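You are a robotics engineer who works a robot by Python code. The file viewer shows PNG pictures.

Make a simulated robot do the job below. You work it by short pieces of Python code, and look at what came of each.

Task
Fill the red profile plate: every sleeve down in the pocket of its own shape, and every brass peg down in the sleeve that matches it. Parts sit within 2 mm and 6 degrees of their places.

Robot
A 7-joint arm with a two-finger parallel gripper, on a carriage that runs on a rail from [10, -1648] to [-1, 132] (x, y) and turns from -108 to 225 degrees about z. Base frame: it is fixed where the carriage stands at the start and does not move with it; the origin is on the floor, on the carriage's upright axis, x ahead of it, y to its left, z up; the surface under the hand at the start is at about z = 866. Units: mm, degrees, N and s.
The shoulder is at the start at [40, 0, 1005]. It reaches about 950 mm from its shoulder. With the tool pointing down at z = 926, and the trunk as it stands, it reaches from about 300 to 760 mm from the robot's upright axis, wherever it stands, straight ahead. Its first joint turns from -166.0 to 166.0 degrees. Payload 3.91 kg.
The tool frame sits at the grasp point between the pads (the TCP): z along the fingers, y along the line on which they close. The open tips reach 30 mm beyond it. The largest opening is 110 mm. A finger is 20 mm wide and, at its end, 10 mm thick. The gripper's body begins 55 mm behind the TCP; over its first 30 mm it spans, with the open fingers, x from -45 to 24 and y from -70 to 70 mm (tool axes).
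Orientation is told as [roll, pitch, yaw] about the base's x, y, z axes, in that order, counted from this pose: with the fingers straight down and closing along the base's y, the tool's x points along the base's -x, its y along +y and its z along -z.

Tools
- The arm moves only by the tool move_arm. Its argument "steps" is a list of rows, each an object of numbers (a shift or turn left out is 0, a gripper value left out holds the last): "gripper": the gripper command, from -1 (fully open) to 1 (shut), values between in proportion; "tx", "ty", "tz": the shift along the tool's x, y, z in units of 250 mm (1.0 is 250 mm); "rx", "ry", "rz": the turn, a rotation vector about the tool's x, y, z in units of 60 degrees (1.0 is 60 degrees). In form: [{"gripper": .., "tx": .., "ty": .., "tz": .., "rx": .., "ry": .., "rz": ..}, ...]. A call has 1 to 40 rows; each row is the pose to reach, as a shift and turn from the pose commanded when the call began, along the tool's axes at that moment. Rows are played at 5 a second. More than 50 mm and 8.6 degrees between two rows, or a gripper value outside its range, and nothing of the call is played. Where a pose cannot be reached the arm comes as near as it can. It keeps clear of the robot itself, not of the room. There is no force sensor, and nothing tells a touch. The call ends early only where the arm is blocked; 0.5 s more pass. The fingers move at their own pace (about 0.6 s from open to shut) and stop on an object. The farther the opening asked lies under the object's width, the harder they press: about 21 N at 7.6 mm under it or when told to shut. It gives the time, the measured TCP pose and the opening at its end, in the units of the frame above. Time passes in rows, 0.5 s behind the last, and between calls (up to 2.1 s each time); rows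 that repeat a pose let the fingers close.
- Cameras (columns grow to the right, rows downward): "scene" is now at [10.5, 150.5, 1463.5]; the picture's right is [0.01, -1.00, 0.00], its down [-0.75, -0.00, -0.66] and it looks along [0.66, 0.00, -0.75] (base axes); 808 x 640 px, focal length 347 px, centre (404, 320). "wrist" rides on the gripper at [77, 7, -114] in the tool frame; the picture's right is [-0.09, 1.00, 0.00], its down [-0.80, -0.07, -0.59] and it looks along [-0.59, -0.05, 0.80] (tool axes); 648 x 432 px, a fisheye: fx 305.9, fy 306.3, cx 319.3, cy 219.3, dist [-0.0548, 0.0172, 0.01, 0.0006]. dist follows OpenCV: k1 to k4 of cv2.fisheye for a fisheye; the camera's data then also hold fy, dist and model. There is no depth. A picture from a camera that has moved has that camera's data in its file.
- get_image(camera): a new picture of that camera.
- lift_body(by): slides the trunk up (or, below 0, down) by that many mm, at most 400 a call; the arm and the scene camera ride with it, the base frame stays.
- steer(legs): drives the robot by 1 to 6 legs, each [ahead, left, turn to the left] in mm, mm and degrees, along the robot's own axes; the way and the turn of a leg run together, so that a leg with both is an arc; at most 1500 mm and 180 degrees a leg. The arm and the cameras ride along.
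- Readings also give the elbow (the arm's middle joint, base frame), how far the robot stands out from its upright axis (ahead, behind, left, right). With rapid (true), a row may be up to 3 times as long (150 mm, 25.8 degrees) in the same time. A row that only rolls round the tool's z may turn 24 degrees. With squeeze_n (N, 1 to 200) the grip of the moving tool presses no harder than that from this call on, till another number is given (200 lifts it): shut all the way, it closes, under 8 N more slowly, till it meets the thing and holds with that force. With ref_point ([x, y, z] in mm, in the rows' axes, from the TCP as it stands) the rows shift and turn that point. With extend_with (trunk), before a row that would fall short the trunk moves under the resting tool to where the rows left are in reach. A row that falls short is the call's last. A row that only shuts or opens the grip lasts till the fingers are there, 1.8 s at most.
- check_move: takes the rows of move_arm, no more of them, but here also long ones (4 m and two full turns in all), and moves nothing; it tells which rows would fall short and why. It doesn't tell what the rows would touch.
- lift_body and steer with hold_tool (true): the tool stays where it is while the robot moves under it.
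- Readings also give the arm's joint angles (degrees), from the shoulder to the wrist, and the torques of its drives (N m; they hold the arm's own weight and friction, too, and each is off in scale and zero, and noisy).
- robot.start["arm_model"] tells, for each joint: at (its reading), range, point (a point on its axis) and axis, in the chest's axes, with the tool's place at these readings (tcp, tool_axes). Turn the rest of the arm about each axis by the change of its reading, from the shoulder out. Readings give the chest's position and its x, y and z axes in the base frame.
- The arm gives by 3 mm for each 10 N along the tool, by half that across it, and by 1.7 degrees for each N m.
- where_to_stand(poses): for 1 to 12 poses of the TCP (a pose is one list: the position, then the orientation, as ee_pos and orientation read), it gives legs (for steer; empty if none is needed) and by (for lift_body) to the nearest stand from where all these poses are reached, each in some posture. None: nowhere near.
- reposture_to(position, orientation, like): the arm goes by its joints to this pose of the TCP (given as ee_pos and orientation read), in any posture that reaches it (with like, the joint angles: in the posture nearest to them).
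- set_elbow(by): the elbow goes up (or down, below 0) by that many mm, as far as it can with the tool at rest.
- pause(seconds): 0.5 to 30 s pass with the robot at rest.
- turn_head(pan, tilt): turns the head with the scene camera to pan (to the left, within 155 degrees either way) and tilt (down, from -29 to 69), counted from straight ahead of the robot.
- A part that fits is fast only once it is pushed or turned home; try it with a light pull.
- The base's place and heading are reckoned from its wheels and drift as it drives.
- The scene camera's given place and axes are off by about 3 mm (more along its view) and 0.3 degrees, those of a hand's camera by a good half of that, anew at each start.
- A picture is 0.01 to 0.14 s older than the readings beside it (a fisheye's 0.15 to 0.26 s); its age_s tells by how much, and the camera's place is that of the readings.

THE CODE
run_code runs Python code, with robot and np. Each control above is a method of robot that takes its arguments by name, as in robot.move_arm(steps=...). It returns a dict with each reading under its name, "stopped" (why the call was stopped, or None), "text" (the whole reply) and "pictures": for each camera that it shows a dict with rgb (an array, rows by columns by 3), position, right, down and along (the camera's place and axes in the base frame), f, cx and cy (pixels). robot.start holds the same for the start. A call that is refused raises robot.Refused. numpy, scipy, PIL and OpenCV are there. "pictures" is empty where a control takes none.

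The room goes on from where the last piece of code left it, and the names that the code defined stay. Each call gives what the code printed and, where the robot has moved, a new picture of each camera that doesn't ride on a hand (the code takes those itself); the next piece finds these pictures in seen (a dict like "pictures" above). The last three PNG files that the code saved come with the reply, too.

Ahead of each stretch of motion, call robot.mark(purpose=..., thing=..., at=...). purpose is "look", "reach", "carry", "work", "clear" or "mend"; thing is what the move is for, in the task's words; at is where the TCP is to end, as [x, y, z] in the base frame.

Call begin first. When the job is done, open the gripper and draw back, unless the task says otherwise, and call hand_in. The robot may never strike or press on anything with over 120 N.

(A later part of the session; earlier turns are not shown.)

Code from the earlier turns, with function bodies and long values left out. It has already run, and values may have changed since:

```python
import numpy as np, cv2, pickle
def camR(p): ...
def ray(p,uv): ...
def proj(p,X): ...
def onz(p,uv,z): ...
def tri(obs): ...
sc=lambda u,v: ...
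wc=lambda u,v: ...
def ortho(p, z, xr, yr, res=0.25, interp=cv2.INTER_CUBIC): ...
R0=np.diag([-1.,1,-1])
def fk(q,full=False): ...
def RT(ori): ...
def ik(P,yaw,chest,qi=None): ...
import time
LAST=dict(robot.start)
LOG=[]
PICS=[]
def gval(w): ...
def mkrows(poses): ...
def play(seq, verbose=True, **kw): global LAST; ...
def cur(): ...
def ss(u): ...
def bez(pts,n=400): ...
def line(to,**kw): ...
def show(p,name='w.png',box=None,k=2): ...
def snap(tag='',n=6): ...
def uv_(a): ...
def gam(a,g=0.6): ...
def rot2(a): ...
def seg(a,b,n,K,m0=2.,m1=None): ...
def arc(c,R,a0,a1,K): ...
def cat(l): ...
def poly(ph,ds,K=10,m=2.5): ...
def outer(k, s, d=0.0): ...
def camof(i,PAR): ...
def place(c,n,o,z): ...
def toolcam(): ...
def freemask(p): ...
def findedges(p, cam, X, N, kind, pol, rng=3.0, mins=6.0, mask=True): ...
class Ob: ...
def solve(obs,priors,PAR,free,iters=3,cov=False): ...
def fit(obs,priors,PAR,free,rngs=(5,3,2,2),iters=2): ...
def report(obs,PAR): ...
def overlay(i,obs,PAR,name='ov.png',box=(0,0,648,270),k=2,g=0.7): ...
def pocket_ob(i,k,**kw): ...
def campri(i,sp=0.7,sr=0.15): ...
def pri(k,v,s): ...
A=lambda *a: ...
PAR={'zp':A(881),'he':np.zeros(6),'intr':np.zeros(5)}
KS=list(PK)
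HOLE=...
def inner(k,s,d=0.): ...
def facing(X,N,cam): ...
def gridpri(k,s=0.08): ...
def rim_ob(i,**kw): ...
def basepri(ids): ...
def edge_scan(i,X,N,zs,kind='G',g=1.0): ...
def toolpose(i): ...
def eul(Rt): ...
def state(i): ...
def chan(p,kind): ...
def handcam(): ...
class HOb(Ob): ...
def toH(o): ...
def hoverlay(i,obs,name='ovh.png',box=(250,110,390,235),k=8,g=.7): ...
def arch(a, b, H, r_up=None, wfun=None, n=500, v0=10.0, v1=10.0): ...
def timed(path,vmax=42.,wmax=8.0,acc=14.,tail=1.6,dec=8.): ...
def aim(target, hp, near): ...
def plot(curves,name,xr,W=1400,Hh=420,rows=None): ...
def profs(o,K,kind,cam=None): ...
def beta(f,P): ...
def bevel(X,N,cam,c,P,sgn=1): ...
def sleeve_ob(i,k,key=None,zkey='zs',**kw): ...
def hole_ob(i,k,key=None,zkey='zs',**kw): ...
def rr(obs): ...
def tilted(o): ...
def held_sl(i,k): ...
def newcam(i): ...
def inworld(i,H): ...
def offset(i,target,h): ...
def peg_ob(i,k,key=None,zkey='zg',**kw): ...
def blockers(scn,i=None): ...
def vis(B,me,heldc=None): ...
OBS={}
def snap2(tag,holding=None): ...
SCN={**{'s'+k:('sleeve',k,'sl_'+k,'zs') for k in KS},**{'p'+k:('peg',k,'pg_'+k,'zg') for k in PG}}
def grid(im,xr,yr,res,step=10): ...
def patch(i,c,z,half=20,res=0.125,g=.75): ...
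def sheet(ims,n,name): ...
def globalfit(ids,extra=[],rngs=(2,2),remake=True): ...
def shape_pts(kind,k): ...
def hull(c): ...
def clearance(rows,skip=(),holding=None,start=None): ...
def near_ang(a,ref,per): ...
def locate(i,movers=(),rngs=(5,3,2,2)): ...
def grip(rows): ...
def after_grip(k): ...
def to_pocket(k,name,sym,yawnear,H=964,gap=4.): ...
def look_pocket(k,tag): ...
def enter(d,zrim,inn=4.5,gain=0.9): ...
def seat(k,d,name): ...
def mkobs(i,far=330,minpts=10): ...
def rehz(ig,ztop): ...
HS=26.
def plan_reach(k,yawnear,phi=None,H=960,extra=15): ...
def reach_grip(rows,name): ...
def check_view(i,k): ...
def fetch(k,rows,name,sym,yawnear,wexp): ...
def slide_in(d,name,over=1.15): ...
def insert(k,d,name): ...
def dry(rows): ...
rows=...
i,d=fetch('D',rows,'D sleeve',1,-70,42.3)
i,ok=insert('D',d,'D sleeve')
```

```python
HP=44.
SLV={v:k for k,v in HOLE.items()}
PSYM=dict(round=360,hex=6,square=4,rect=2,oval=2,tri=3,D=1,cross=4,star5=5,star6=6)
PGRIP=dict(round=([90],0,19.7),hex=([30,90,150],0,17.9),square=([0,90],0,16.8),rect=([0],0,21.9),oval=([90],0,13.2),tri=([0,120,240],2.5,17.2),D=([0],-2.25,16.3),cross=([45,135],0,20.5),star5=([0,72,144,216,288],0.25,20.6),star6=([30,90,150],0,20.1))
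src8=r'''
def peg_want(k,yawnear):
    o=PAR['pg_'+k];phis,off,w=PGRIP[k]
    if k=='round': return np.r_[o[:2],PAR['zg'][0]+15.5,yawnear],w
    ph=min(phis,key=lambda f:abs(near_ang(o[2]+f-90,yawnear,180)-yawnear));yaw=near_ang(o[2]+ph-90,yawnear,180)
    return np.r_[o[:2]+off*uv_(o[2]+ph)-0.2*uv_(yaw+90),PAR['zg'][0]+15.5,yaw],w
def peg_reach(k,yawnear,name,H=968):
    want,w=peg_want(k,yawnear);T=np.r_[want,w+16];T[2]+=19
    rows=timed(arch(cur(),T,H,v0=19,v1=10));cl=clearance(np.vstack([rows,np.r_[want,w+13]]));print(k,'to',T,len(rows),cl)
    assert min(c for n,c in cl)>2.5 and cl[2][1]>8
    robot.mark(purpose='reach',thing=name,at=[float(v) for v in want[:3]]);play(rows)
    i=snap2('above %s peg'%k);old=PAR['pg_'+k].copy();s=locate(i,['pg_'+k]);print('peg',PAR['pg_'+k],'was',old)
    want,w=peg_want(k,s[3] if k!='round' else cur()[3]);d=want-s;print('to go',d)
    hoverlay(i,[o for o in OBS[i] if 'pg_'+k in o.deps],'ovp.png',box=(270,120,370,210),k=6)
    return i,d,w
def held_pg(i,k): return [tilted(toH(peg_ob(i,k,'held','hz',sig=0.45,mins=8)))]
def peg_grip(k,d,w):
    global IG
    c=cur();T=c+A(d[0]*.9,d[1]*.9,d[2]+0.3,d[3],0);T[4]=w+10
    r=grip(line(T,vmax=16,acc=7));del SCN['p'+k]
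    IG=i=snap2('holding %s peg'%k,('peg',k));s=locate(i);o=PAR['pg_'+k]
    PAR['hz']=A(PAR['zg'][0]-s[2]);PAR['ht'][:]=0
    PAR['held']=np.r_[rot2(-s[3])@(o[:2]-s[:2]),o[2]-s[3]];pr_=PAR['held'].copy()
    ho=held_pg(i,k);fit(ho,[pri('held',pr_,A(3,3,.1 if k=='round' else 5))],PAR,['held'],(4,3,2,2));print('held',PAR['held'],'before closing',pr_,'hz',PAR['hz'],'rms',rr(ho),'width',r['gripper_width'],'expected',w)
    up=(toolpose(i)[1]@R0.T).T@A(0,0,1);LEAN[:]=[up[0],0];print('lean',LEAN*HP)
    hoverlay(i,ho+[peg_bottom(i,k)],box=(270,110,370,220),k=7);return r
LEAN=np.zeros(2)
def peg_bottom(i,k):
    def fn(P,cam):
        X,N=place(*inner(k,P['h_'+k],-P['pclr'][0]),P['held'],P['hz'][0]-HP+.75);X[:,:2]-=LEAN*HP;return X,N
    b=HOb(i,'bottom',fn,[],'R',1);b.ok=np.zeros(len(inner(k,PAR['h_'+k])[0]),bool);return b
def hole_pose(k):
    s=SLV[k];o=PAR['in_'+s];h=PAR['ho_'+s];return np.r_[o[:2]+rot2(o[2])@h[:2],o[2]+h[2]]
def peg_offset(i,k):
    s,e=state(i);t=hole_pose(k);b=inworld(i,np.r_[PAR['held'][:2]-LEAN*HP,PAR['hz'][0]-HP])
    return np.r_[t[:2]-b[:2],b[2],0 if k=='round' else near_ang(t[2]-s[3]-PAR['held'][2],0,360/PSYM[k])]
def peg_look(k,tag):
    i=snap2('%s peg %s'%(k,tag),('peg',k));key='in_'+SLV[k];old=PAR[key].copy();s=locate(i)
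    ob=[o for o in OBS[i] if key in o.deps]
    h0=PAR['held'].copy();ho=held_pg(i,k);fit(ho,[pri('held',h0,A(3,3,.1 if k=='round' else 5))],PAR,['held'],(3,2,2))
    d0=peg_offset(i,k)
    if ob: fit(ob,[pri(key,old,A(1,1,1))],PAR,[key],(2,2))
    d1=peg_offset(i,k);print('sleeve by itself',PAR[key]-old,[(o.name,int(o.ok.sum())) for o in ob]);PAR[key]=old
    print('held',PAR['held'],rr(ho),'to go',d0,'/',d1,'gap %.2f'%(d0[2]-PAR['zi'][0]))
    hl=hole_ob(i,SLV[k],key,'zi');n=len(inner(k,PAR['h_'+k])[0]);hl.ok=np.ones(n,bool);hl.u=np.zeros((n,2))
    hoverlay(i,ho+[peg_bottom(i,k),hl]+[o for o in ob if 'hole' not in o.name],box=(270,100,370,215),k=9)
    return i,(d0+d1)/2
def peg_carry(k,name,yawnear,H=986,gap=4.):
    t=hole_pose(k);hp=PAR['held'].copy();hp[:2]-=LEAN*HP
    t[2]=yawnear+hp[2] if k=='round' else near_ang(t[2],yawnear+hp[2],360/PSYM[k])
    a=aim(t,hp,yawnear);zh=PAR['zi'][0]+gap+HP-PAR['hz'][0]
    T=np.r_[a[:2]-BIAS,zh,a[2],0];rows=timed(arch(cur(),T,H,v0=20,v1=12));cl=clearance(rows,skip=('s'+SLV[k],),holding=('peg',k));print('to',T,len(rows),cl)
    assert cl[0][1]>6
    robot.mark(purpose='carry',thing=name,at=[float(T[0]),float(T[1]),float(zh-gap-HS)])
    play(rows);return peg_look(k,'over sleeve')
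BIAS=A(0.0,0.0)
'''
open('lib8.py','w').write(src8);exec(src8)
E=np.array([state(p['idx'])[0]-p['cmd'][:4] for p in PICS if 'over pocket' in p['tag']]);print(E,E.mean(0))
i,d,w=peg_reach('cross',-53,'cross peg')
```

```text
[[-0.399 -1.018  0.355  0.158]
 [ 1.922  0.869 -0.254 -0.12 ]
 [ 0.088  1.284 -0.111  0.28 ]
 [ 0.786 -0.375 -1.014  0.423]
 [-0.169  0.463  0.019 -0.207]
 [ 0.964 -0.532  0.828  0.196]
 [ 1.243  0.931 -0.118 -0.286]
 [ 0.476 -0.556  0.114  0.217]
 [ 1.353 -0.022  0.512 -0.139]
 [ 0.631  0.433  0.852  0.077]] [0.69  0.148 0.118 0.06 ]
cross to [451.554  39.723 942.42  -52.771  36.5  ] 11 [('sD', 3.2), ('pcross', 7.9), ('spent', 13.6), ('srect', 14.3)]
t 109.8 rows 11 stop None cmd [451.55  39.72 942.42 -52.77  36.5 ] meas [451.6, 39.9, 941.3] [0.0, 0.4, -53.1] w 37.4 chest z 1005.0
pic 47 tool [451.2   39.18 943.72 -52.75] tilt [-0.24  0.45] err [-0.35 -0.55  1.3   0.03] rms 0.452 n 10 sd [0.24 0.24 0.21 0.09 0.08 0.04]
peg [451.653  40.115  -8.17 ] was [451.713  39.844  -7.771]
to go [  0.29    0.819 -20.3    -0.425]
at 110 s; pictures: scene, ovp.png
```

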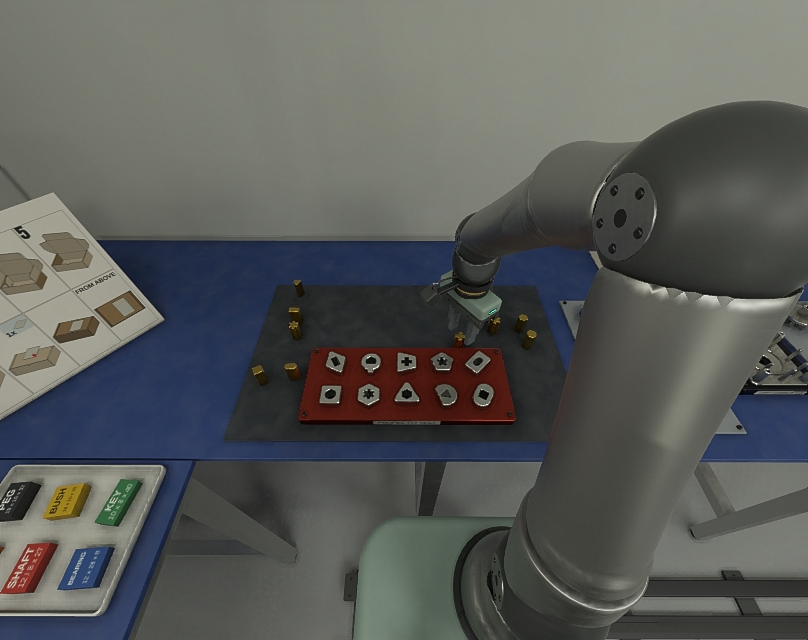

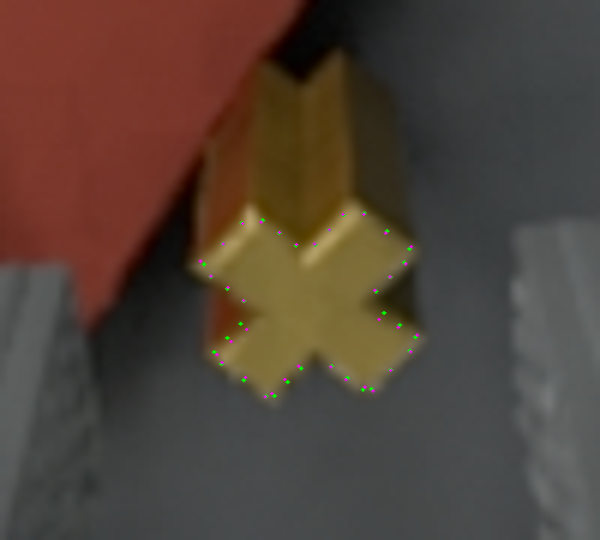

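```python
BIAS=A(0.7,0.15)
def zfix(d): d=d.copy();d[2]=PAR['zg'][0]+15.5-cur()[2];return d
r=peg_grip('cross',zfix(d),w)
```

```text
t 111.6 rows 6 stop None cmd [451.81  40.46 923.72 -53.2    0.  ] meas [452.6, 39.6, 921.7] [-0.1, 0.4, -53.1] w 20.0 chest z 1005.0
pic 48 tool [451.87  39.3  923.47 -52.76] tilt [-0.06  0.45] err [ 0.06 -1.16 -0.25  0.43] rms 0.465 n 9 sd [0.2  0.19 0.19 0.08 0.07 0.04]
held [-0.242  0.08  44.963] before closing [-0.785  0.318 44.595] hz [-15.549] rms 0.498 width 20.0 expected 20.5
lean [-0.347  0.   ]
at 112 s; pictures: scene, ovh.png
```

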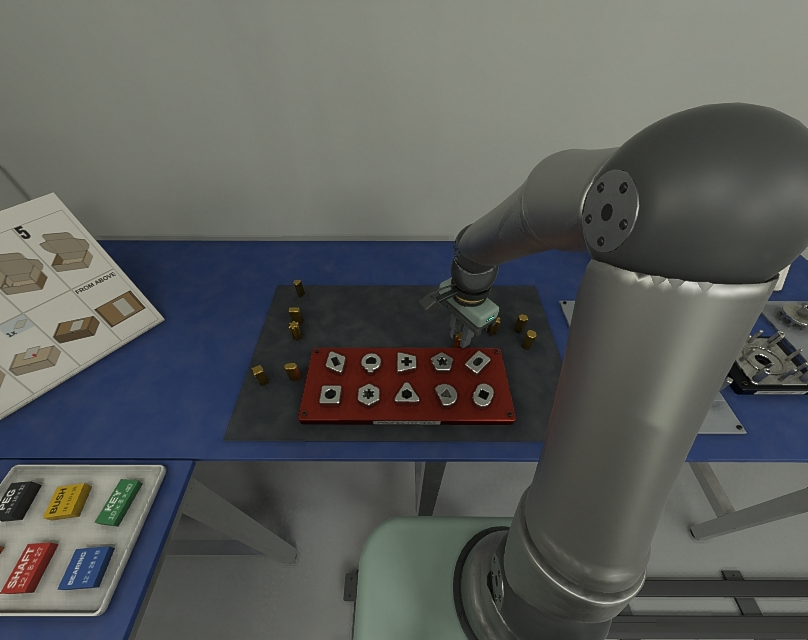

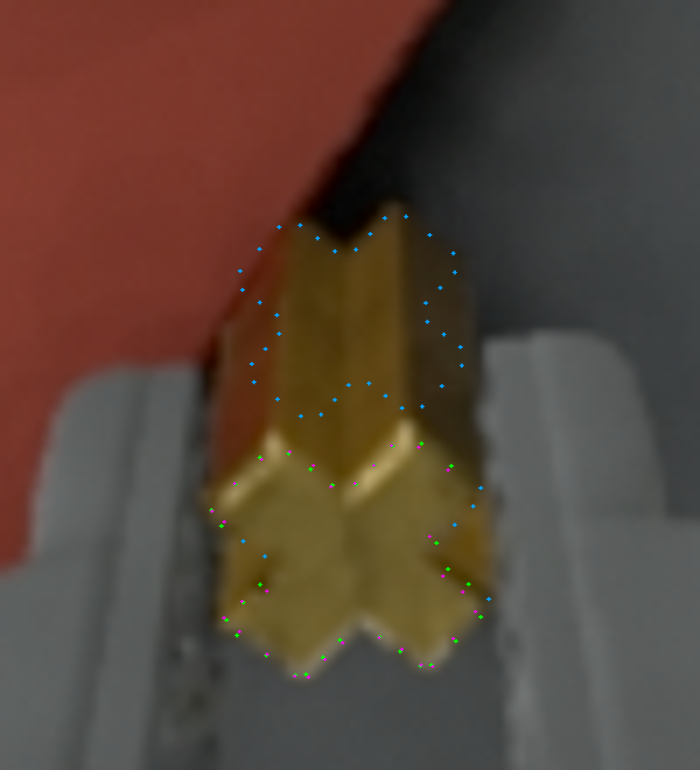

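```python
src9=r'''
from matplotlib.path import Path as MPath
'''
def prism_free(X,N,cam,h=44):
    # X: outline at the foot of an upright prism; True where the ray to the camera clears the prism
    P=X[:,:2].astype(np.float32);v=cam['position']-X;ok=facing(X,N,cam)>0.12
    for j in np.where(ok)[0]:
        for z in np.linspace(1.5,h,14):
            q=X[j]+v[j]*z/v[j,2]
            if cv2.pointPolygonTest(P,(float(q[0]),float(q[1])),True)>-0.15: ok[j]=False;break
    return ok
def foot_ob(i,k):
    def fn(P,cam): return place(*inner(k,P['h_'+k],-P['pclr'][0]),P['pg_'+k],P['zb'][0])
    B=blockers(PICS[i]['scn']);B=[b for b in B if b[0]!='p'+k];v0=vis(B,None)
    def sel(X,N,cam):
        v=cam['position']-X;Q=X+v*((884-X[:,2])/v[:,2])[:,None];q=(Q[:,:2]-PAR['plate'][:2])
        return prism_free(X,N,cam)&v0(X,N,cam)&((np.abs(q[:,0])>82)|(np.abs(q[:,1])>197))
    return Ob(i,'foot_'+k,fn,['zb'],'gold',-1,sig=0.4,mins=0.8,sel=sel)
PAR['zb']=A(865)
for i,k in [(9,'D'),(9,'star5'),(9,'hex'),(9,'round'),(22,'tri'),(19,'square'),(19,'oval'),(31,'round'),(31,'star5'),(30,'star6'),(47,'cross'),(11,'square'),(11,'oval'),(3,'round'),(39,'D'),(43,'star5')]:
    PAR['zb'][0]=865;o=foot_ob(i,k);sd=fit([o],[],PAR,['zb'],(3,2,2))
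    if o.ok.sum(): X,N=o.fn(PAR,camof(i,PAR));print(i,k,o.ok.sum(),'f %.2f'%facing(X,N,camof(i,PAR))[o.ok].mean(),PAR['zb'],sd['zb'],rr([o]))
```

```text
9 D 10 f 0.26 [862.847] [0.563] 0.209
9 star5 8 f 0.36 [864.79] [0.63] 0.54
9 hex 4 f 0.74 [864.1] [0.429] 0.025
9 round 10 f 0.56 [863.927] [0.347] 0.345
22 tri 10 f 0.50 [864.137] [0.312] 0.138
19 square 12 f 0.51 [863.477] [0.314] 0.187
19 oval 15 f 0.34 [862.987] [0.386] 0.271
31 round 14 f 0.52 [864.01] [0.292] 0.18
31 star5 13 f 0.58 [864.618] [0.34] 0.419
30 star6 12 f 0.26 [863.587] [0.443] 0.277
47 cross 5 f 0.25 [864.521] [1.015] 0.475
11 square 13 f 0.67 [863.979] [0.282] 0.231
11 oval 17 f 0.61 [863.929] [0.25] 0.256
3 round 12 f 1.13 [863.847] [0.258] 0.108
43 star5 14 f 0.39 [864.162] [0.301] 0.351
at 112 s; pictures: none, as the robot has not moved
```

```python
def peg_bottom(i,k):
    def fn(P,cam): return place(*inner(k,P['h_'+k],-P['pclr'][0]+0.1),np.r_[P['foot'],P['held'][2]],P['hz'][0]-43.95)
    return HOb(i,'foot',fn,['foot'],'gold',-1,sig=0.4,mins=0.8,sel=lambda X,N,cam:prism_free(X,N,cam))
def foot_fit(i,k):
    top=PAR['held'][:2]-LEAN*HP;PAR['foot']=top.copy();b=peg_bottom(i,k)
    sd=fit([b],[pri('foot',top,A(1.,.3))],PAR,['foot'],(3,2,2));print('foot',PAR['foot'],'from top',top,'n',b.ok.sum(),sd['foot'],rr([b]) if b.ok.sum() else None);return b
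src8=src8.replace("def peg_bottom(i,k):","def peg_bottom_old(i,k):").replace("hoverlay(i,ho+[peg_bottom(i,k)],box","hoverlay(i,ho+[foot_fit(i,k)],box")
src8=src8.replace("b=inworld(i,np.r_[PAR['held'][:2]-LEAN*HP,PAR['hz'][0]-HP])","b=inworld(i,np.r_[FW*PAR['foot']+(1-FW)*(PAR['held'][:2]-LEAN*HP),PAR['hz'][0]-HP])")
src8=src8.replace("    d0=peg_offset(i,k)\n","    fb=foot_fit(i,k);d0=peg_offset(i,k)\n").replace("ho+[peg_bottom(i,k),hl]","ho+[fb,hl]")
src8=src8.replace("hp[:2]-=LEAN*HP","hp[:2]=FW*PAR['foot']+(1-FW)*(hp[:2]-LEAN*HP)").replace("LEAN=np.zeros(2)\n","").replace("BIAS=A(0.0,0.0)\n","")
FW=0.5;exec(src8)
b=foot_fit(48,'cross')
i,d=peg_carry('cross','cross peg',-45)
overlay(i,OBS[i],PAR,box=(0,0,648,280),k=2)
```

```text
foot [0.309 0.162] from top [0.105 0.08 ] n 8 [0.232 0.187] 0.3
to [393.613 149.822 961.447 -44.998   0.   ] 10 [('srect', 22.0), ('spent', 26.6), ('stri', 33.4), ('skey', 38.0)]
t 113.9 rows 10 stop None cmd [393.61 149.82 961.45 -45.     0.  ] meas [393.0, 150.2, 961.4] [0.2, -0.2, -45.3] w 20.0 chest z 1004.9
pic 49 tool [392.88 150.41 962.48 -45.09] tilt [ 0.01 -0.12] err [-0.73  0.58  1.03 -0.09] rms 0.365 n 16 sd [0.28 0.14 0.11 0.04 0.08 0.02]
foot [0.286 0.321] from top [0.404 0.109] n 12 [0.188 0.161] 0.242
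sleeve by itself [-0.093  0.191  0.237] [('in_trap', 29)]
held [ 0.057  0.109 45.944] 0.484 to go [  1.22   -0.361 902.928  -0.892] / [  1.127  -0.17  902.928  -0.655] gap 5.03
at 114 s; pictures: scene, ovh.png, ov.png
```

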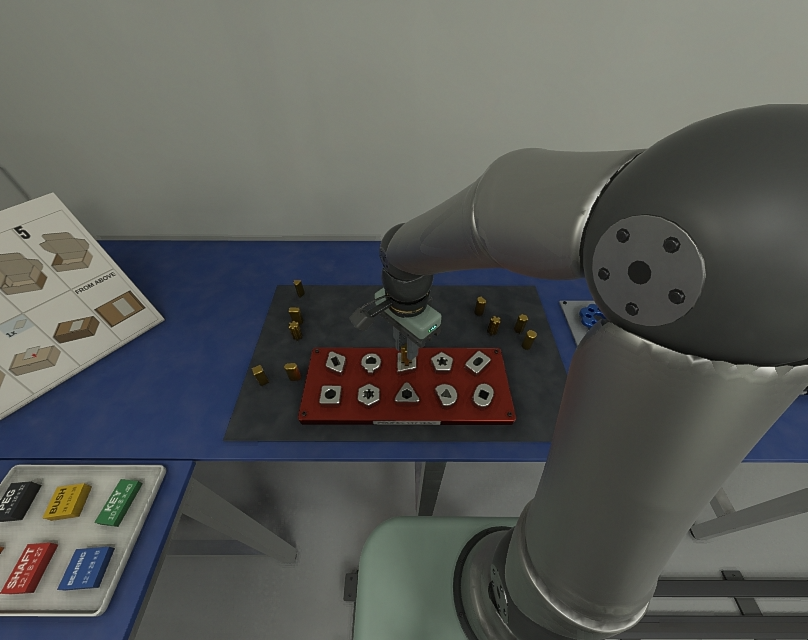

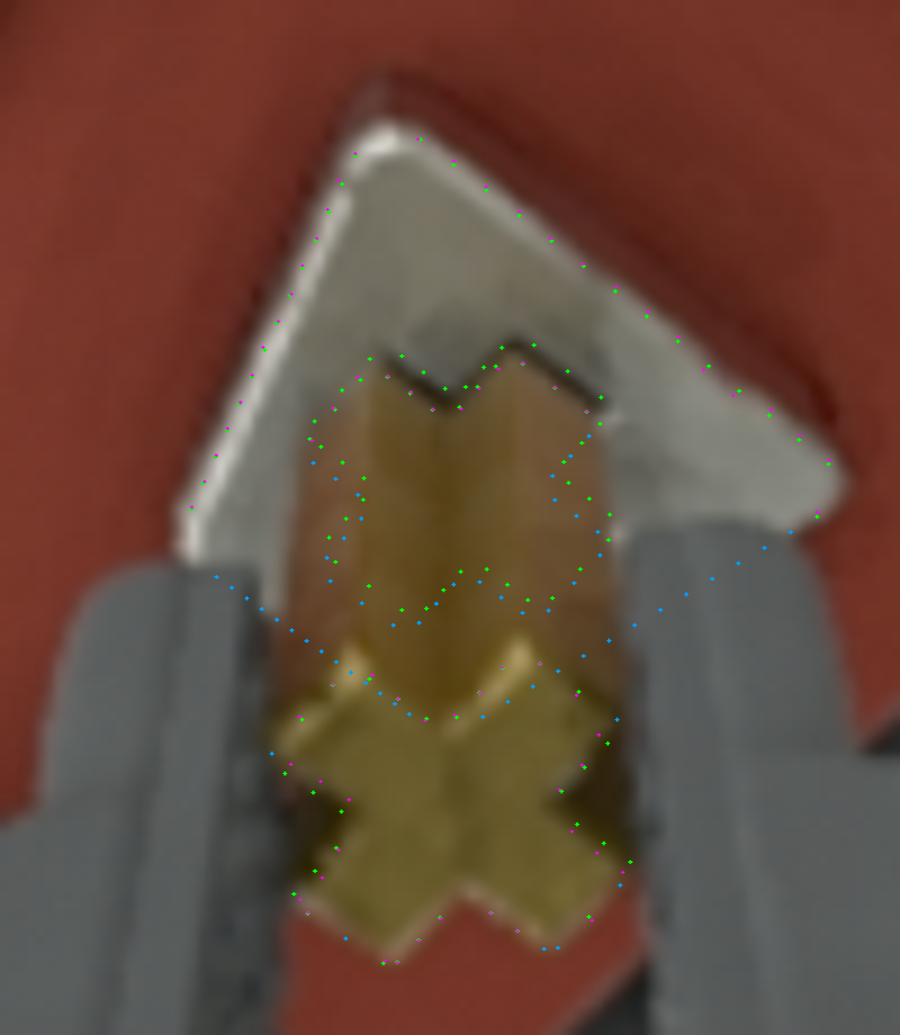

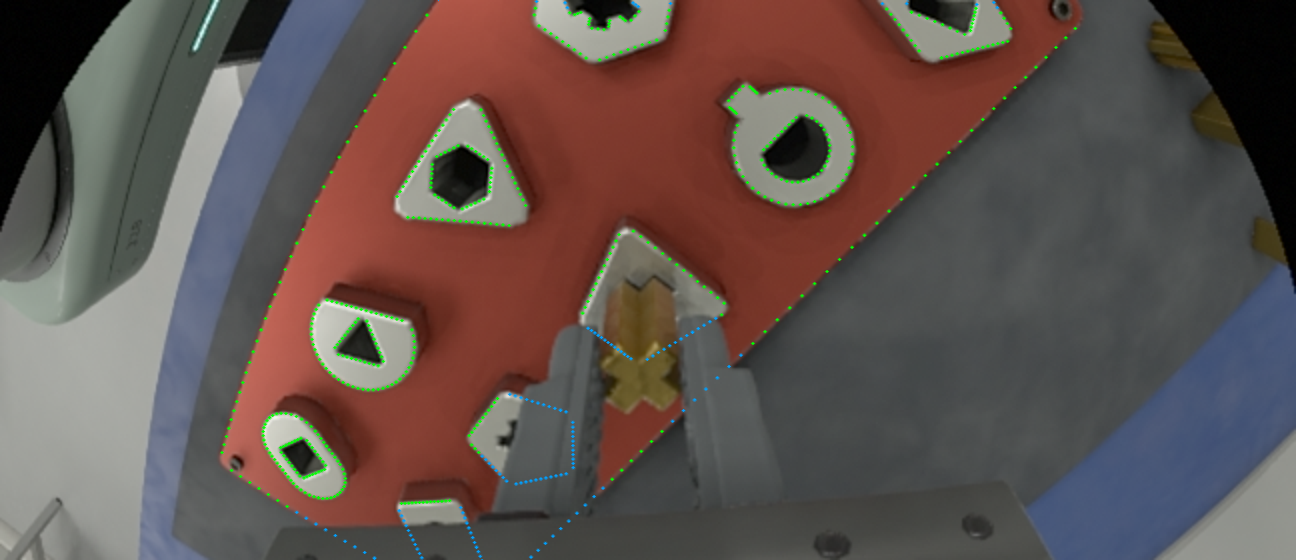

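```python
NOM=dict(hex=(0,60),square=(0,90),rect=(90,180),oval=(0,180),tri=(30,60),D=(90,180),cross=(45,90),star5=(18,36),star6=(0,60))
src8=src8.replace("near_ang(t[2]-s[3]-PAR['held'][2],0,360/PSYM[k])","near_ang(t[2]-s[3]-nomang(k),0,360/PSYM[k])").replace("hp=PAR['held'].copy();","hp=PAR['held'].copy();hp[2]=nomang(k);");exec(src8)
def nomang(k):
    a=PAR['held'][2]
    if k=='round': return a
    n=near_ang(NOM[k][0],a,NOM[k][1]);return n if abs(n-a)<2.5 else a
def peg_enter(k,d,gain=0.8,inn=3.5):
    c=cur();gap=d[2]-PAR['zi'][0];rows=[]
    for u,z in zip([.3,.65,.92,1,1,1],[gap*.22,gap*.5,gap*.75,gap+.2,gap+inn*.6,gap+inn]):
        rows.append(c+A(d[0]*gain*u,d[1]*gain*u,-z,d[3]*u*.8,0))
    play(rows);return peg_look(k,'entering')
d[3]=peg_offset(49,'cross')[3];print(d)
i,d=peg_enter('cross',d)
```

```text
[  1.174  -0.265 902.928   0.052]
t 115.3 rows 6 stop None cmd [394.55 149.61 952.92 -44.96   0.  ] meas [393.7, 148.8, 951.7] [0.2, -0.2, -45.3] w 20.0 chest z 1005.0
pic 50 tool [395.32 149.18 953.58 -45.09] tilt [ 0.08 -0.33] err [ 0.76 -0.43  0.66 -0.13] rms 0.402 n 14 sd [0.28 0.14 0.12 0.05 0.09 0.02]
foot [2.457 0.257] from top [0.385 0.158] n 12 [0.193 0.165] 0.306
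sleeve by itself [0.435 0.105 0.231] [('in_trap', 28)]
held [ 0.038  0.158 46.359] 0.467 to go [ -2.071   1.685 894.034   0.052] / [ -1.636   1.79  894.034   0.282] gap -3.86
at 115 s; pictures: scene, ovh.png
```

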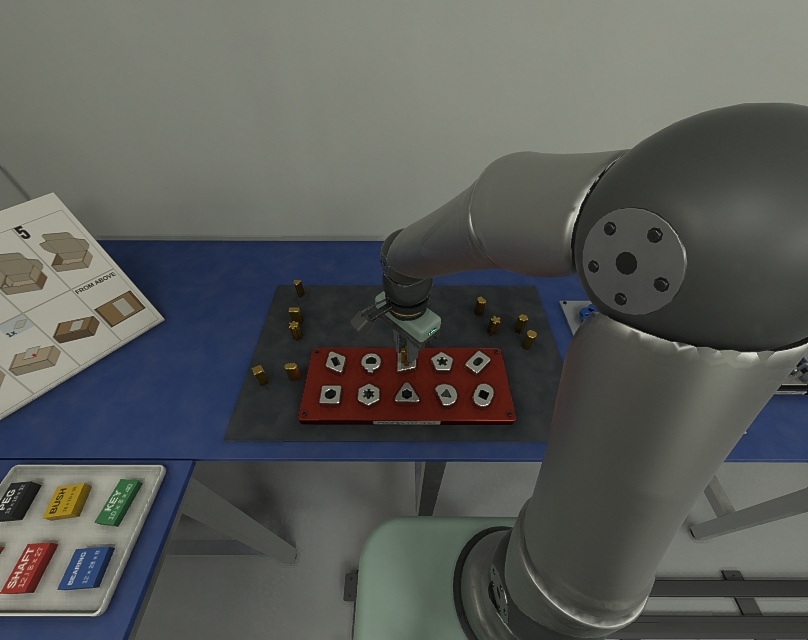

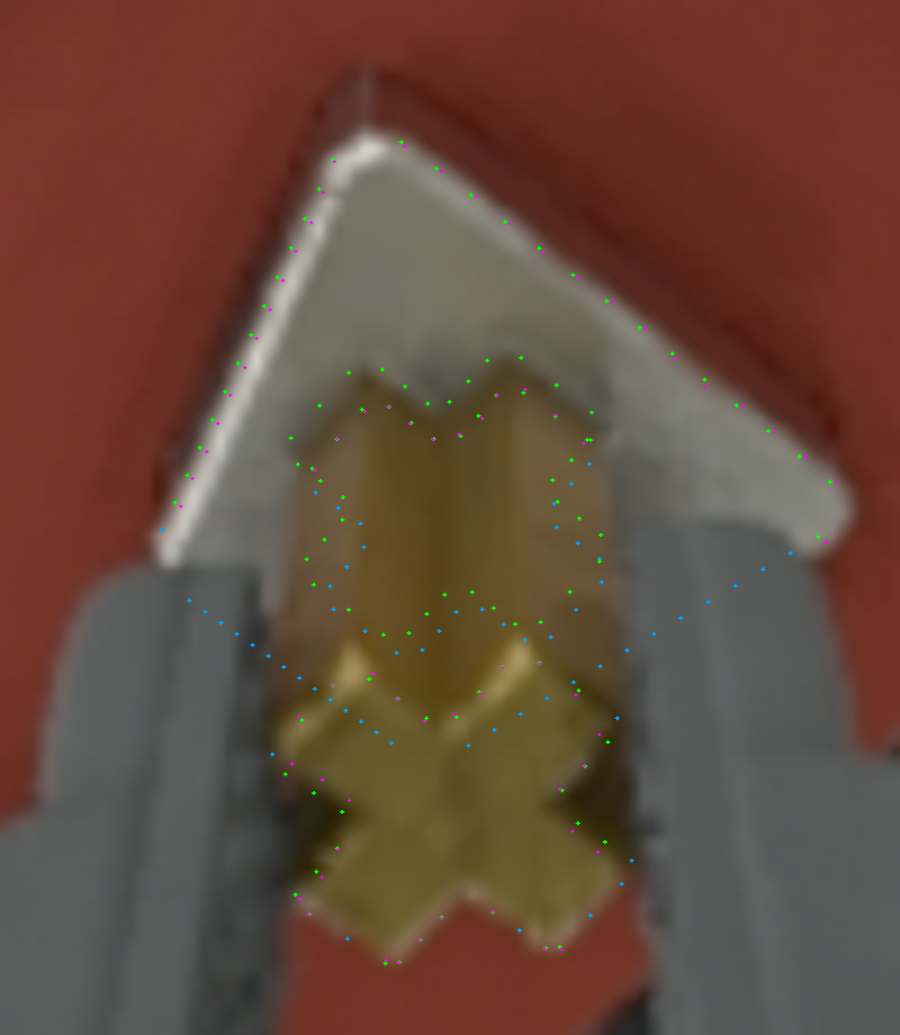

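```python
src8=src8.replace("def peg_look(k,tag):","def peg_look(k,tag,inside=False):").replace("    fb=foot_fit(i,k);d0=peg_offset(i,k)\n","    f0=PAR['foot'].copy();fb=foot_fit(i,k)\n    if tag=='entering': PAR['foot']=f0\n    d0=peg_offset(i,k)\n");exec(src8)
PAR['zpi']=A(PAR['zi'][0]-HS+HP)
def peg_seat(k,d):
    c=cur();dz=PAR['zi'][0]-HS+0.8-d[2];T=c+A(d[0]*.6,d[1]*.6,dz,0,0)
    rows=[c+A(d[0]*.6*u,d[1]*.6*u,dz*v,0,0) for u,v in((.6,.12),(1,.36),(1,.63),(1,.85),(1,.96),(1,1))];a=T.copy();a[4]=LAST['gripper_width']+12
    play(rows+[a]);s=SLV[k]
    t=hole_pose(k);t[2]=near_ang(t[2],cur()[3]+PAR['held'][2],360/PSYM[k]);PAR['pin_'+k]=t.copy();SCN['p'+k]=('peg',k,'pin_'+k,'zpi')
    i=snap2(k+' peg let go');old=PAR['in_'+s].copy();locate(i,['in_'+s,'pin_'+k])
    print('sleeve moved',PAR['in_'+s]-old,'peg off',PAR['pin_'+k]-np.r_[hole_pose(k)[:2],t[2]])
    hoverlay(i,[o for o in OBS[i] if 'pin_'+k in o.deps or 'in_'+s in o.deps],box=(255,110,385,235),k=6);return i
PAR['foot']=A(0.3,0.25);d=peg_offset(50,'cross')+A(0.3,0.1,0,0);print(d)
i=peg_seat('cross',d)
```

```text
[ -1.007   1.024 894.028   0.052]
t 117.1 rows 7 stop None cmd [393.95 150.22 931.59 -44.96  32.  ] meas [394.2, 150.1, 930.3] [0.2, -0.2, -45.3] w 31.6 chest z 1004.9
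pic 51 tool [394.56 149.79 931.33 -45.1 ] tilt [-0.06 -0.31] err [ 0.62 -0.43 -0.25 -0.14] rms 0.422 n 15 sd [0.25 0.13 0.09 0.04 0.09 0.02]
sleeve moved [0.049 0.295 0.246] peg off [ 0.6   -0.468  0.304]
at 117 s; pictures: scene, ovh.png
```

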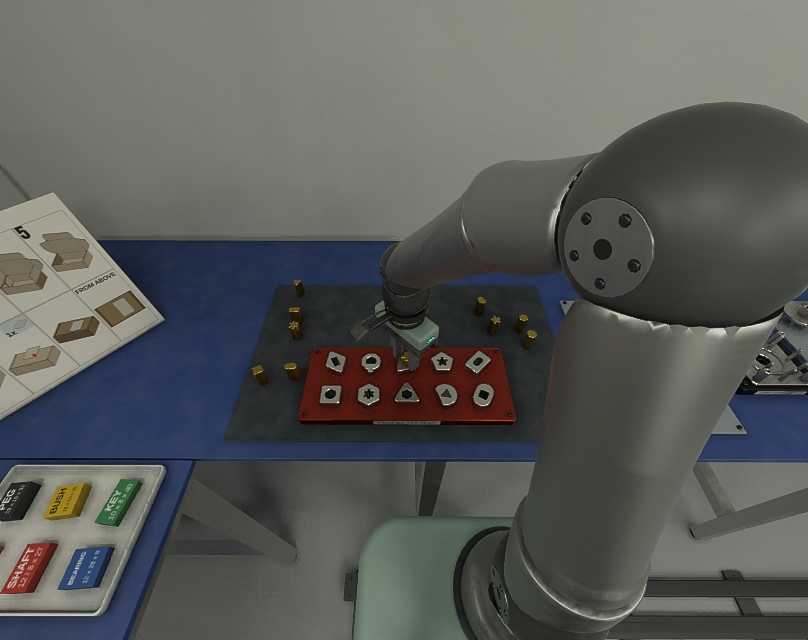

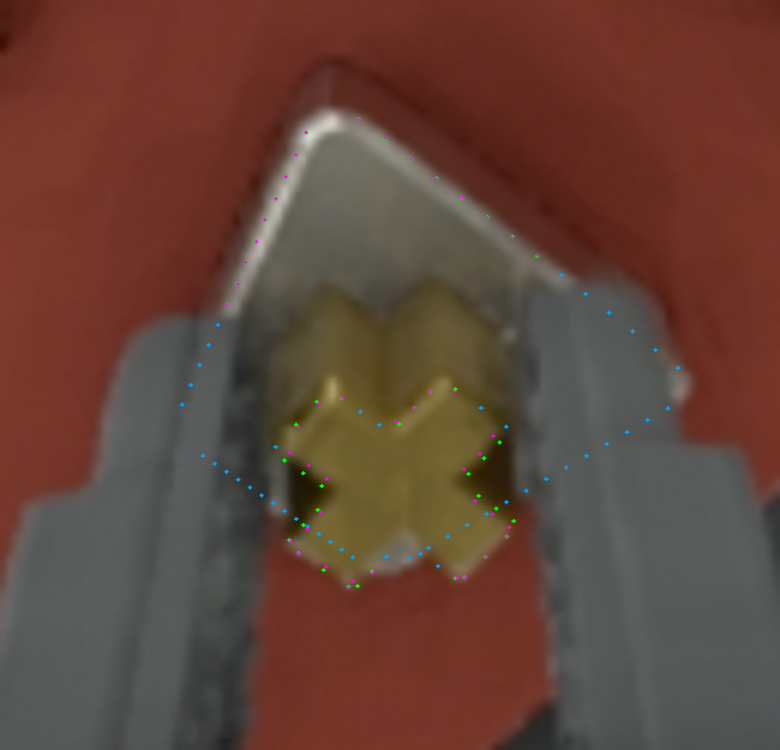

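```python
i,d,w=peg_reach('star5',-44,'five-tooth peg',H=972)
assert np.hypot(d[0],d[1])<3.5
r=peg_grip('star5',zfix(d),w)
```

```text
star5 to [496.519 -40.169 942.42  -43.571  36.6  ] 12 [('strap', 3.7), ('pcross', 6.4), ('pstar5', 6.8), ('stri', 20.1)]
Traceback (most recent call last):
  File "code64", line 2, in <module>
    i,d,w=peg_reach('star5',-44,'five-tooth peg',H=972)
          ~~~~~~~~~^^^^^^^^^^^^^^^^^^^^^^^^^^^^^^^^^^^^
AssertionError
at 117 s; pictures: none, as the robot has not moved
```

```python
src8=src8.replace("assert min(c for n,c in cl)>2.5 and cl[2][1]>8","assert cl[0][1]>2.0 and all(c>7 for n,c in cl if n!='p'+k and np.linalg.norm(PAR[SCN[n][2]][:2]-cur()[:2])>10)");exec(src8)
i,d,w=peg_reach('star5',-44,'five-tooth peg',H=972)
assert np.hypot(d[0],d[1])<3.5
r=peg_grip('star5',zfix(d),w)
```

```text
star5 to [496.519 -40.169 942.42  -43.571  36.6  ] 12 [('strap', 3.7), ('pcross', 6.4), ('pstar5', 6.8), ('stri', 20.1)]
t 119.6 rows 12 stop None cmd [496.52 -40.17 942.42 -43.57  36.6 ] meas [495.9, -42.1, 940.3] [-0.1, 0.2, -43.6] w 37.1 chest z 1004.9
pic 52 tool [496.24 -42.16 941.45 -43.52] tilt [-0.15  0.  ] err [-0.28 -1.99 -0.97  0.05] rms 0.381 n 5 sd [0.38 0.32 0.25 0.11 0.11 0.06]
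peg [496.926 -40.129  10.647] was [496.829 -39.843  10.429]
to go [  0.379   1.701 -18.028   0.165]
t 121.4 rows 6 stop None cmd [496.86 -38.64 923.72 -43.41   0.  ] meas [496.5, -39.8, 922.6] [0.0, -0.2, -43.6] w 20.2 chest z 1004.9
pic 53 tool [496.25 -40.45 922.17 -43.57] tilt [ 0.04 -0.16] err [-0.61 -1.82 -1.55 -0.17] rms 0.335 n 4 sd [0.36 0.26 0.22 0.1  0.11 0.06]
held [ 0.288  0.945 54.577] before closing [ 0.264  0.701 54.221] hz [-14.251] rms 0.475 width 20.2 expected 20.6
lean [0.12 0.  ]
foot [0.151 0.686] from top [0.168 0.945] n 14 [0.158 0.172] 0.278
at 121 s; pictures: scene, ovp.png, ovh.png
```

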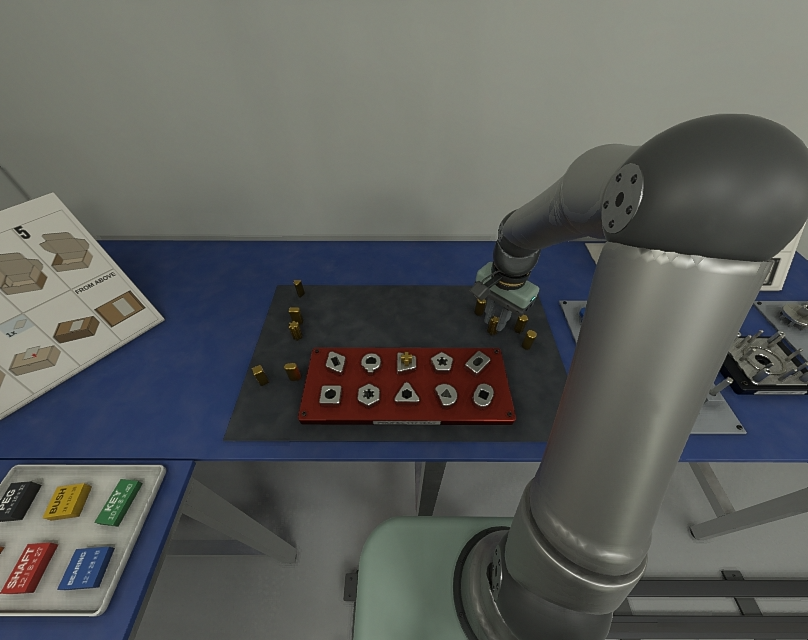

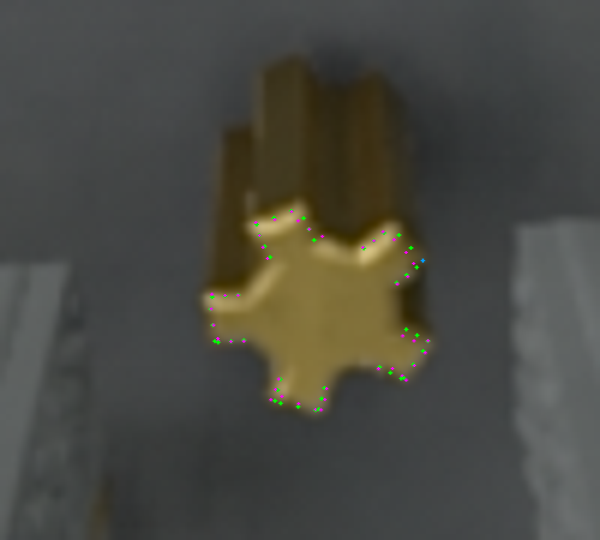

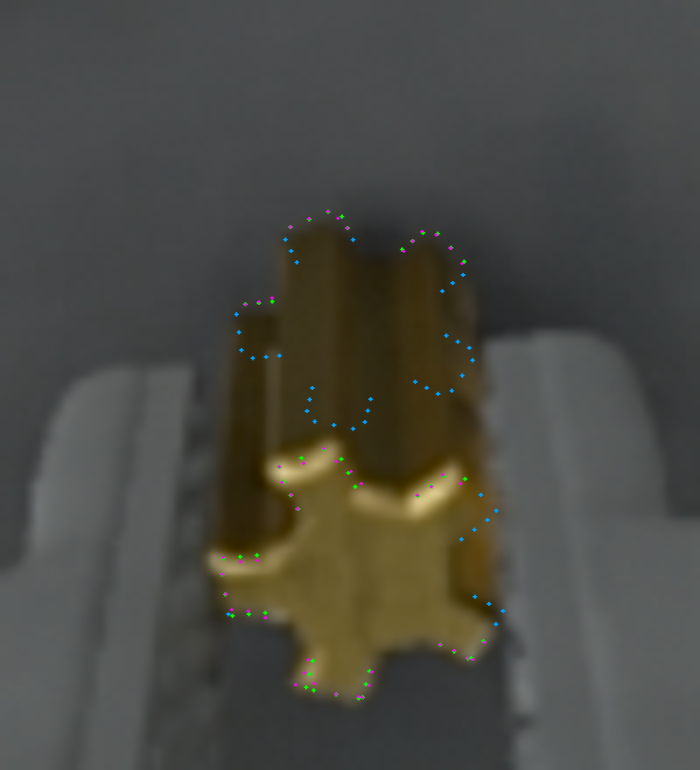

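```python
i,d=peg_carry('star5','five-tooth peg',-54)
def wait(s=0.5):
    global LAST
    LAST=robot.pause(seconds=s);print('pause t',LAST['time'],LAST['ee_pos'])
wait();i,d=peg_look('star5','over sleeve, settled')
```

```text
to [393.927  79.573 960.149 -53.609   0.   ] 11 [('pD', 27.0), ('phex', 31.1), ('srect', 32.0), ('sD', 38.0)]
t 123.9 rows 11 stop None cmd [393.93  79.57 960.15 -53.61   0.  ] meas [395.5, 79.9, 958.8] [0.1, 0.0, -53.8] w 20.2 chest z 1004.9
pic 54 tool [394.44  79.02 958.75 -53.53] tilt [-0.03 -0.04] err [ 0.51 -0.56 -1.4   0.08] rms 0.431 n 10 sd [0.3  0.22 0.15 0.07 0.09 0.03]
foot [0.862 0.431] from top [0.332 0.844] n 15 [0.171 0.174] 0.462
sleeve by itself [-0.124  0.15  -0.233] [('in_pent', 29)]
held [ 0.452  0.844 54.548] 0.501 to go [  0.072   1.19  900.501  -0.083] / [ -0.052   1.34  900.501  -0.316] gap 2.60
pause t 124.4 [395.6, 79.9, 958.9]
pic 55 tool [394.82  79.14 958.83 -53.55] tilt [ 0.02 -0.07] err [ 0.9  -0.43 -1.32  0.06] rms 0.436 n 10 sd [0.3  0.22 0.15 0.07 0.09 0.04]
foot [0.857 0.415] from top [0.369 0.813] n 15 [0.163 0.174] 0.405
sleeve by itself [-0.107  0.163 -0.185] [('in_pent', 30)]
held [ 0.489  0.813 54.403] 0.516 to go [ -0.335   1.092 900.582  -0.063] / [ -0.442   1.255 900.582  -0.248] gap 2.68
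at 124 s; pictures: scene, ovh.png
```

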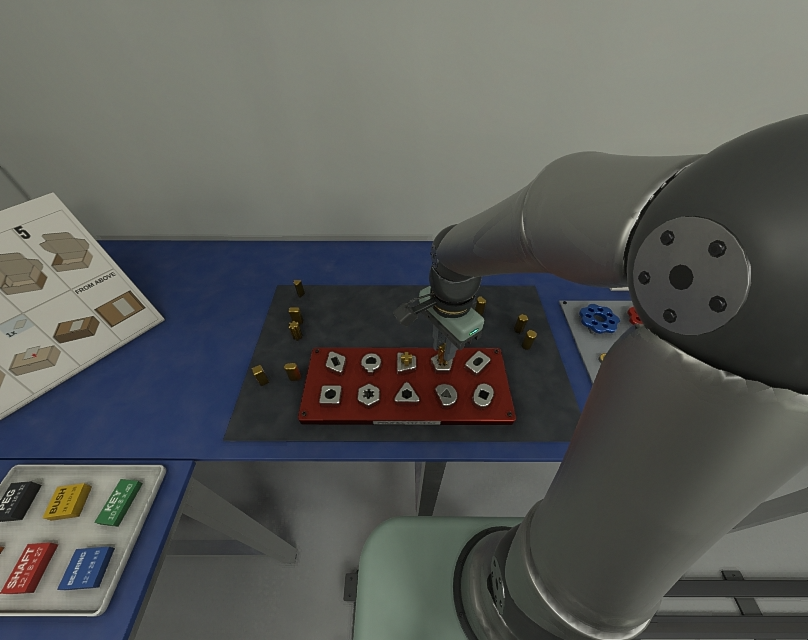

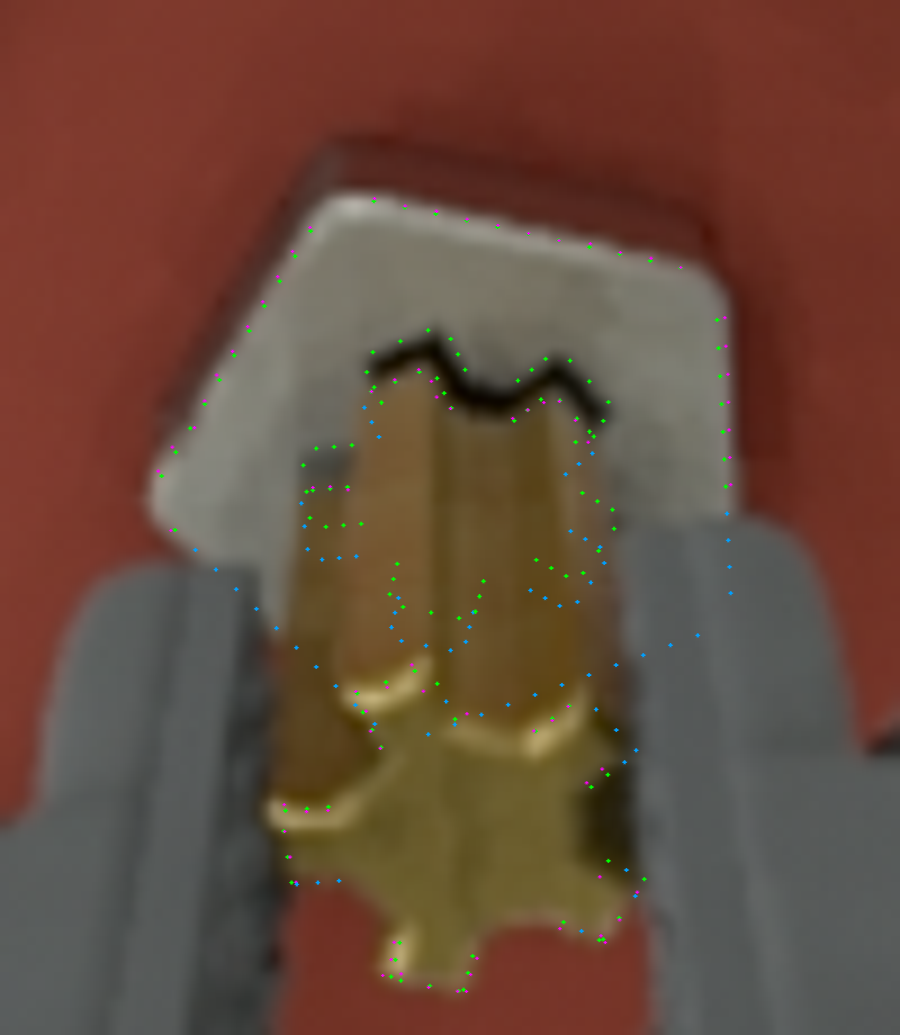

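```python
src8=src8.replace("if tag=='entering': PAR['foot']=f0","PAR['foot']=f0").replace("play(rows);return peg_look(k,'over sleeve')","play(rows);wait();return peg_look(k,'over sleeve')");exec(src8)
d=A(-0.22,0.95,d[2],0)
i,d=peg_enter('star5',d)
```

```text
t 125.8 rows 6 stop None cmd [393.75  80.33 953.96 -53.61   0.  ] meas [393.2, 80.1, 953.5] [0.2, -0.1, -53.8] w 20.2 chest z 1004.9
pic 56 tool [394.2   80.27 955.29 -53.55] tilt [ 0.11 -0.16] err [ 0.45 -0.06  1.33  0.06] rms 0.458 n 10 sd [0.3  0.22 0.15 0.07 0.09 0.04]
foot [1.751 0.489] from top [0.428 0.693] n 13 [0.173 0.205] 0.444
sleeve by itself [-0.364  0.252 -0.364] [('in_pent', 27)]
held [ 0.548  0.693 53.983] 0.544 to go [  0.255   0.025 897.045  -0.059] / [ -0.109   0.277 897.045  -0.423] gap -0.85
at 126 s; pictures: scene, ovh.png
```

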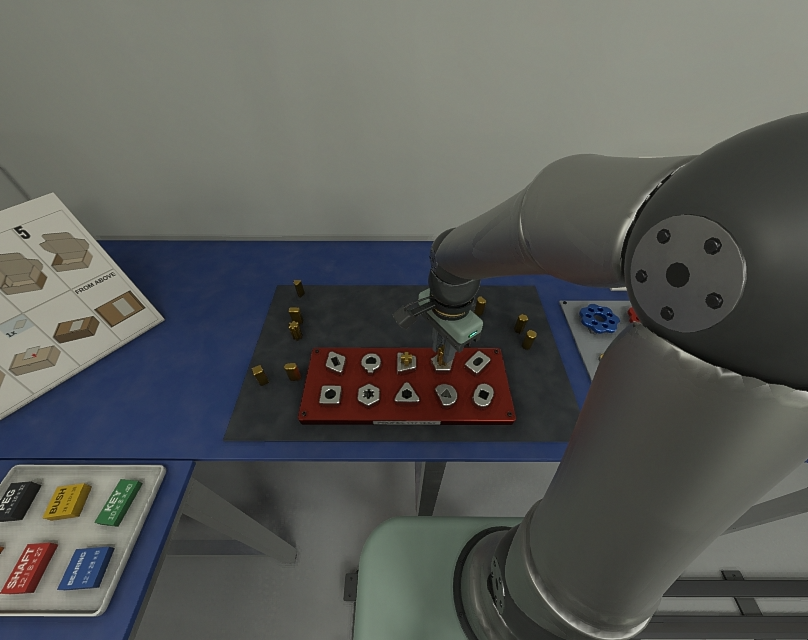

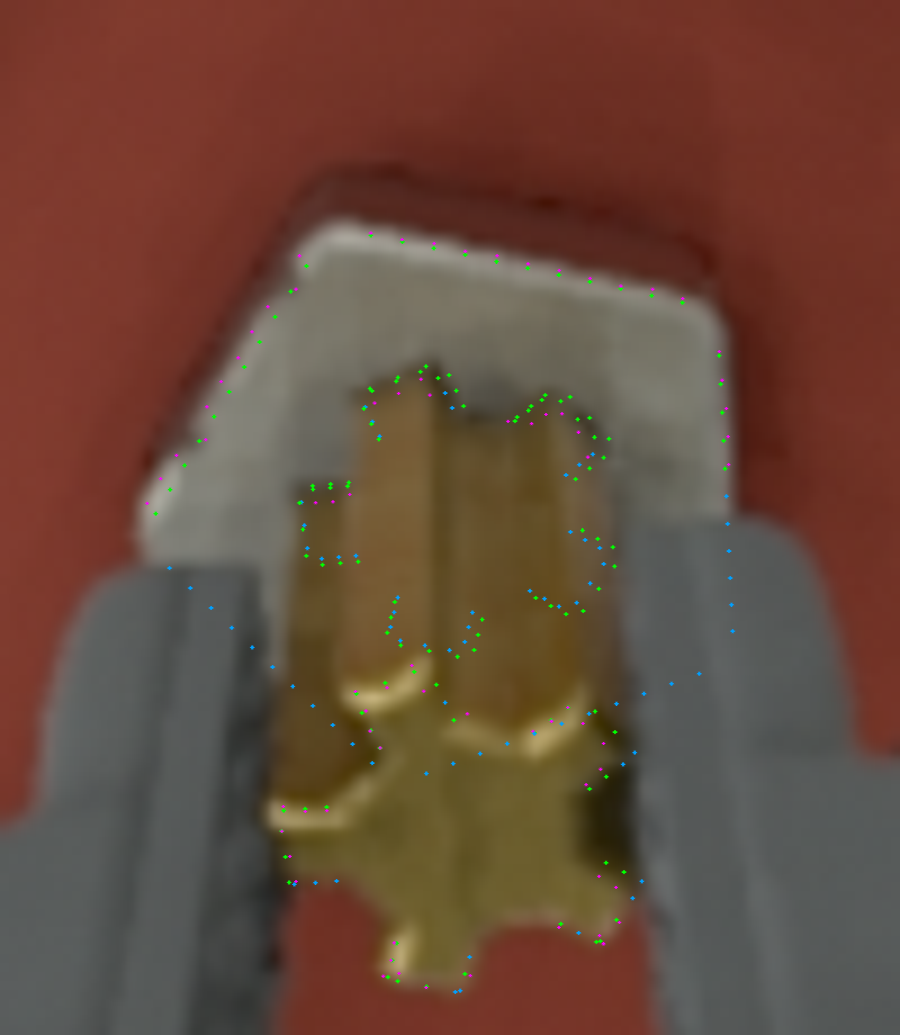

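```python
print([l[1]['joint torques'] for l in LOG[-2:]]);report(OBS[i],PAR)
c=cur();play([c+A(0,0.05,-z,0,0) for z in (1.2,2.4,3.2)]);i,d=peg_look('star5','entering');print(LAST['joint torques'])
```

```text
[[0.57, -10.84, -0.89, -7.34, 0.14, 0.01, -0.25], [-0.17, -11.26, -0.48, -5.78, 0.19, 0.34, -0.24]]
  pic 56 in_tri 25 mean -0.23 rms 0.76
  pic 56 in_tri_hole 15 mean -0.25 rms 0.65
  pic 56 in_pent 27 mean -0.65 rms 0.85
  pic 56 in_trap 49 mean -0.29 rms 0.50
  pic 56 in_oval 49 mean 0.44 rms 0.68
  pic 56 in_oval_hole 32 mean -0.35 rms 0.62
  pic 56 in_D 56 mean 0.23 rms 0.60
  pic 56 in_D_hole 30 mean -0.10 rms 0.33
  pic 56 pin_cross 28 mean -0.10 rms 1.12
  pic 56 rim 70 mean -0.04 rms 0.27
t 126.5 rows 3 stop None cmd [393.75  80.38 950.76 -53.61   0.  ] meas [394.2, 81.5, 950.3] [0.1, 0.0, -53.8] w 20.2 chest z 1004.9
pic 57 tool [394.28  80.15 952.06 -53.51] tilt [-0.01 -0.04] err [ 0.53 -0.23  1.3   0.09] rms 0.471 n 10 sd [0.29 0.21 0.15 0.07 0.09 0.03]
foot [2.745 0.427] from top [0.475 0.562] n 12 [0.199 0.223] 0.541
sleeve by itself [-0.598  0.242 -0.524] [('in_pent', 27)]
held [ 0.595  0.562 53.347] 0.57 to go [  0.298   0.191 893.813  -0.094] / [ -0.301   0.434 893.813  -0.619] gap -4.08
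[0.32, -10.86, -1.15, -6.88, 0.21, -0.11, -0.29]
at 127 s; pictures: scene, ovh.png
```

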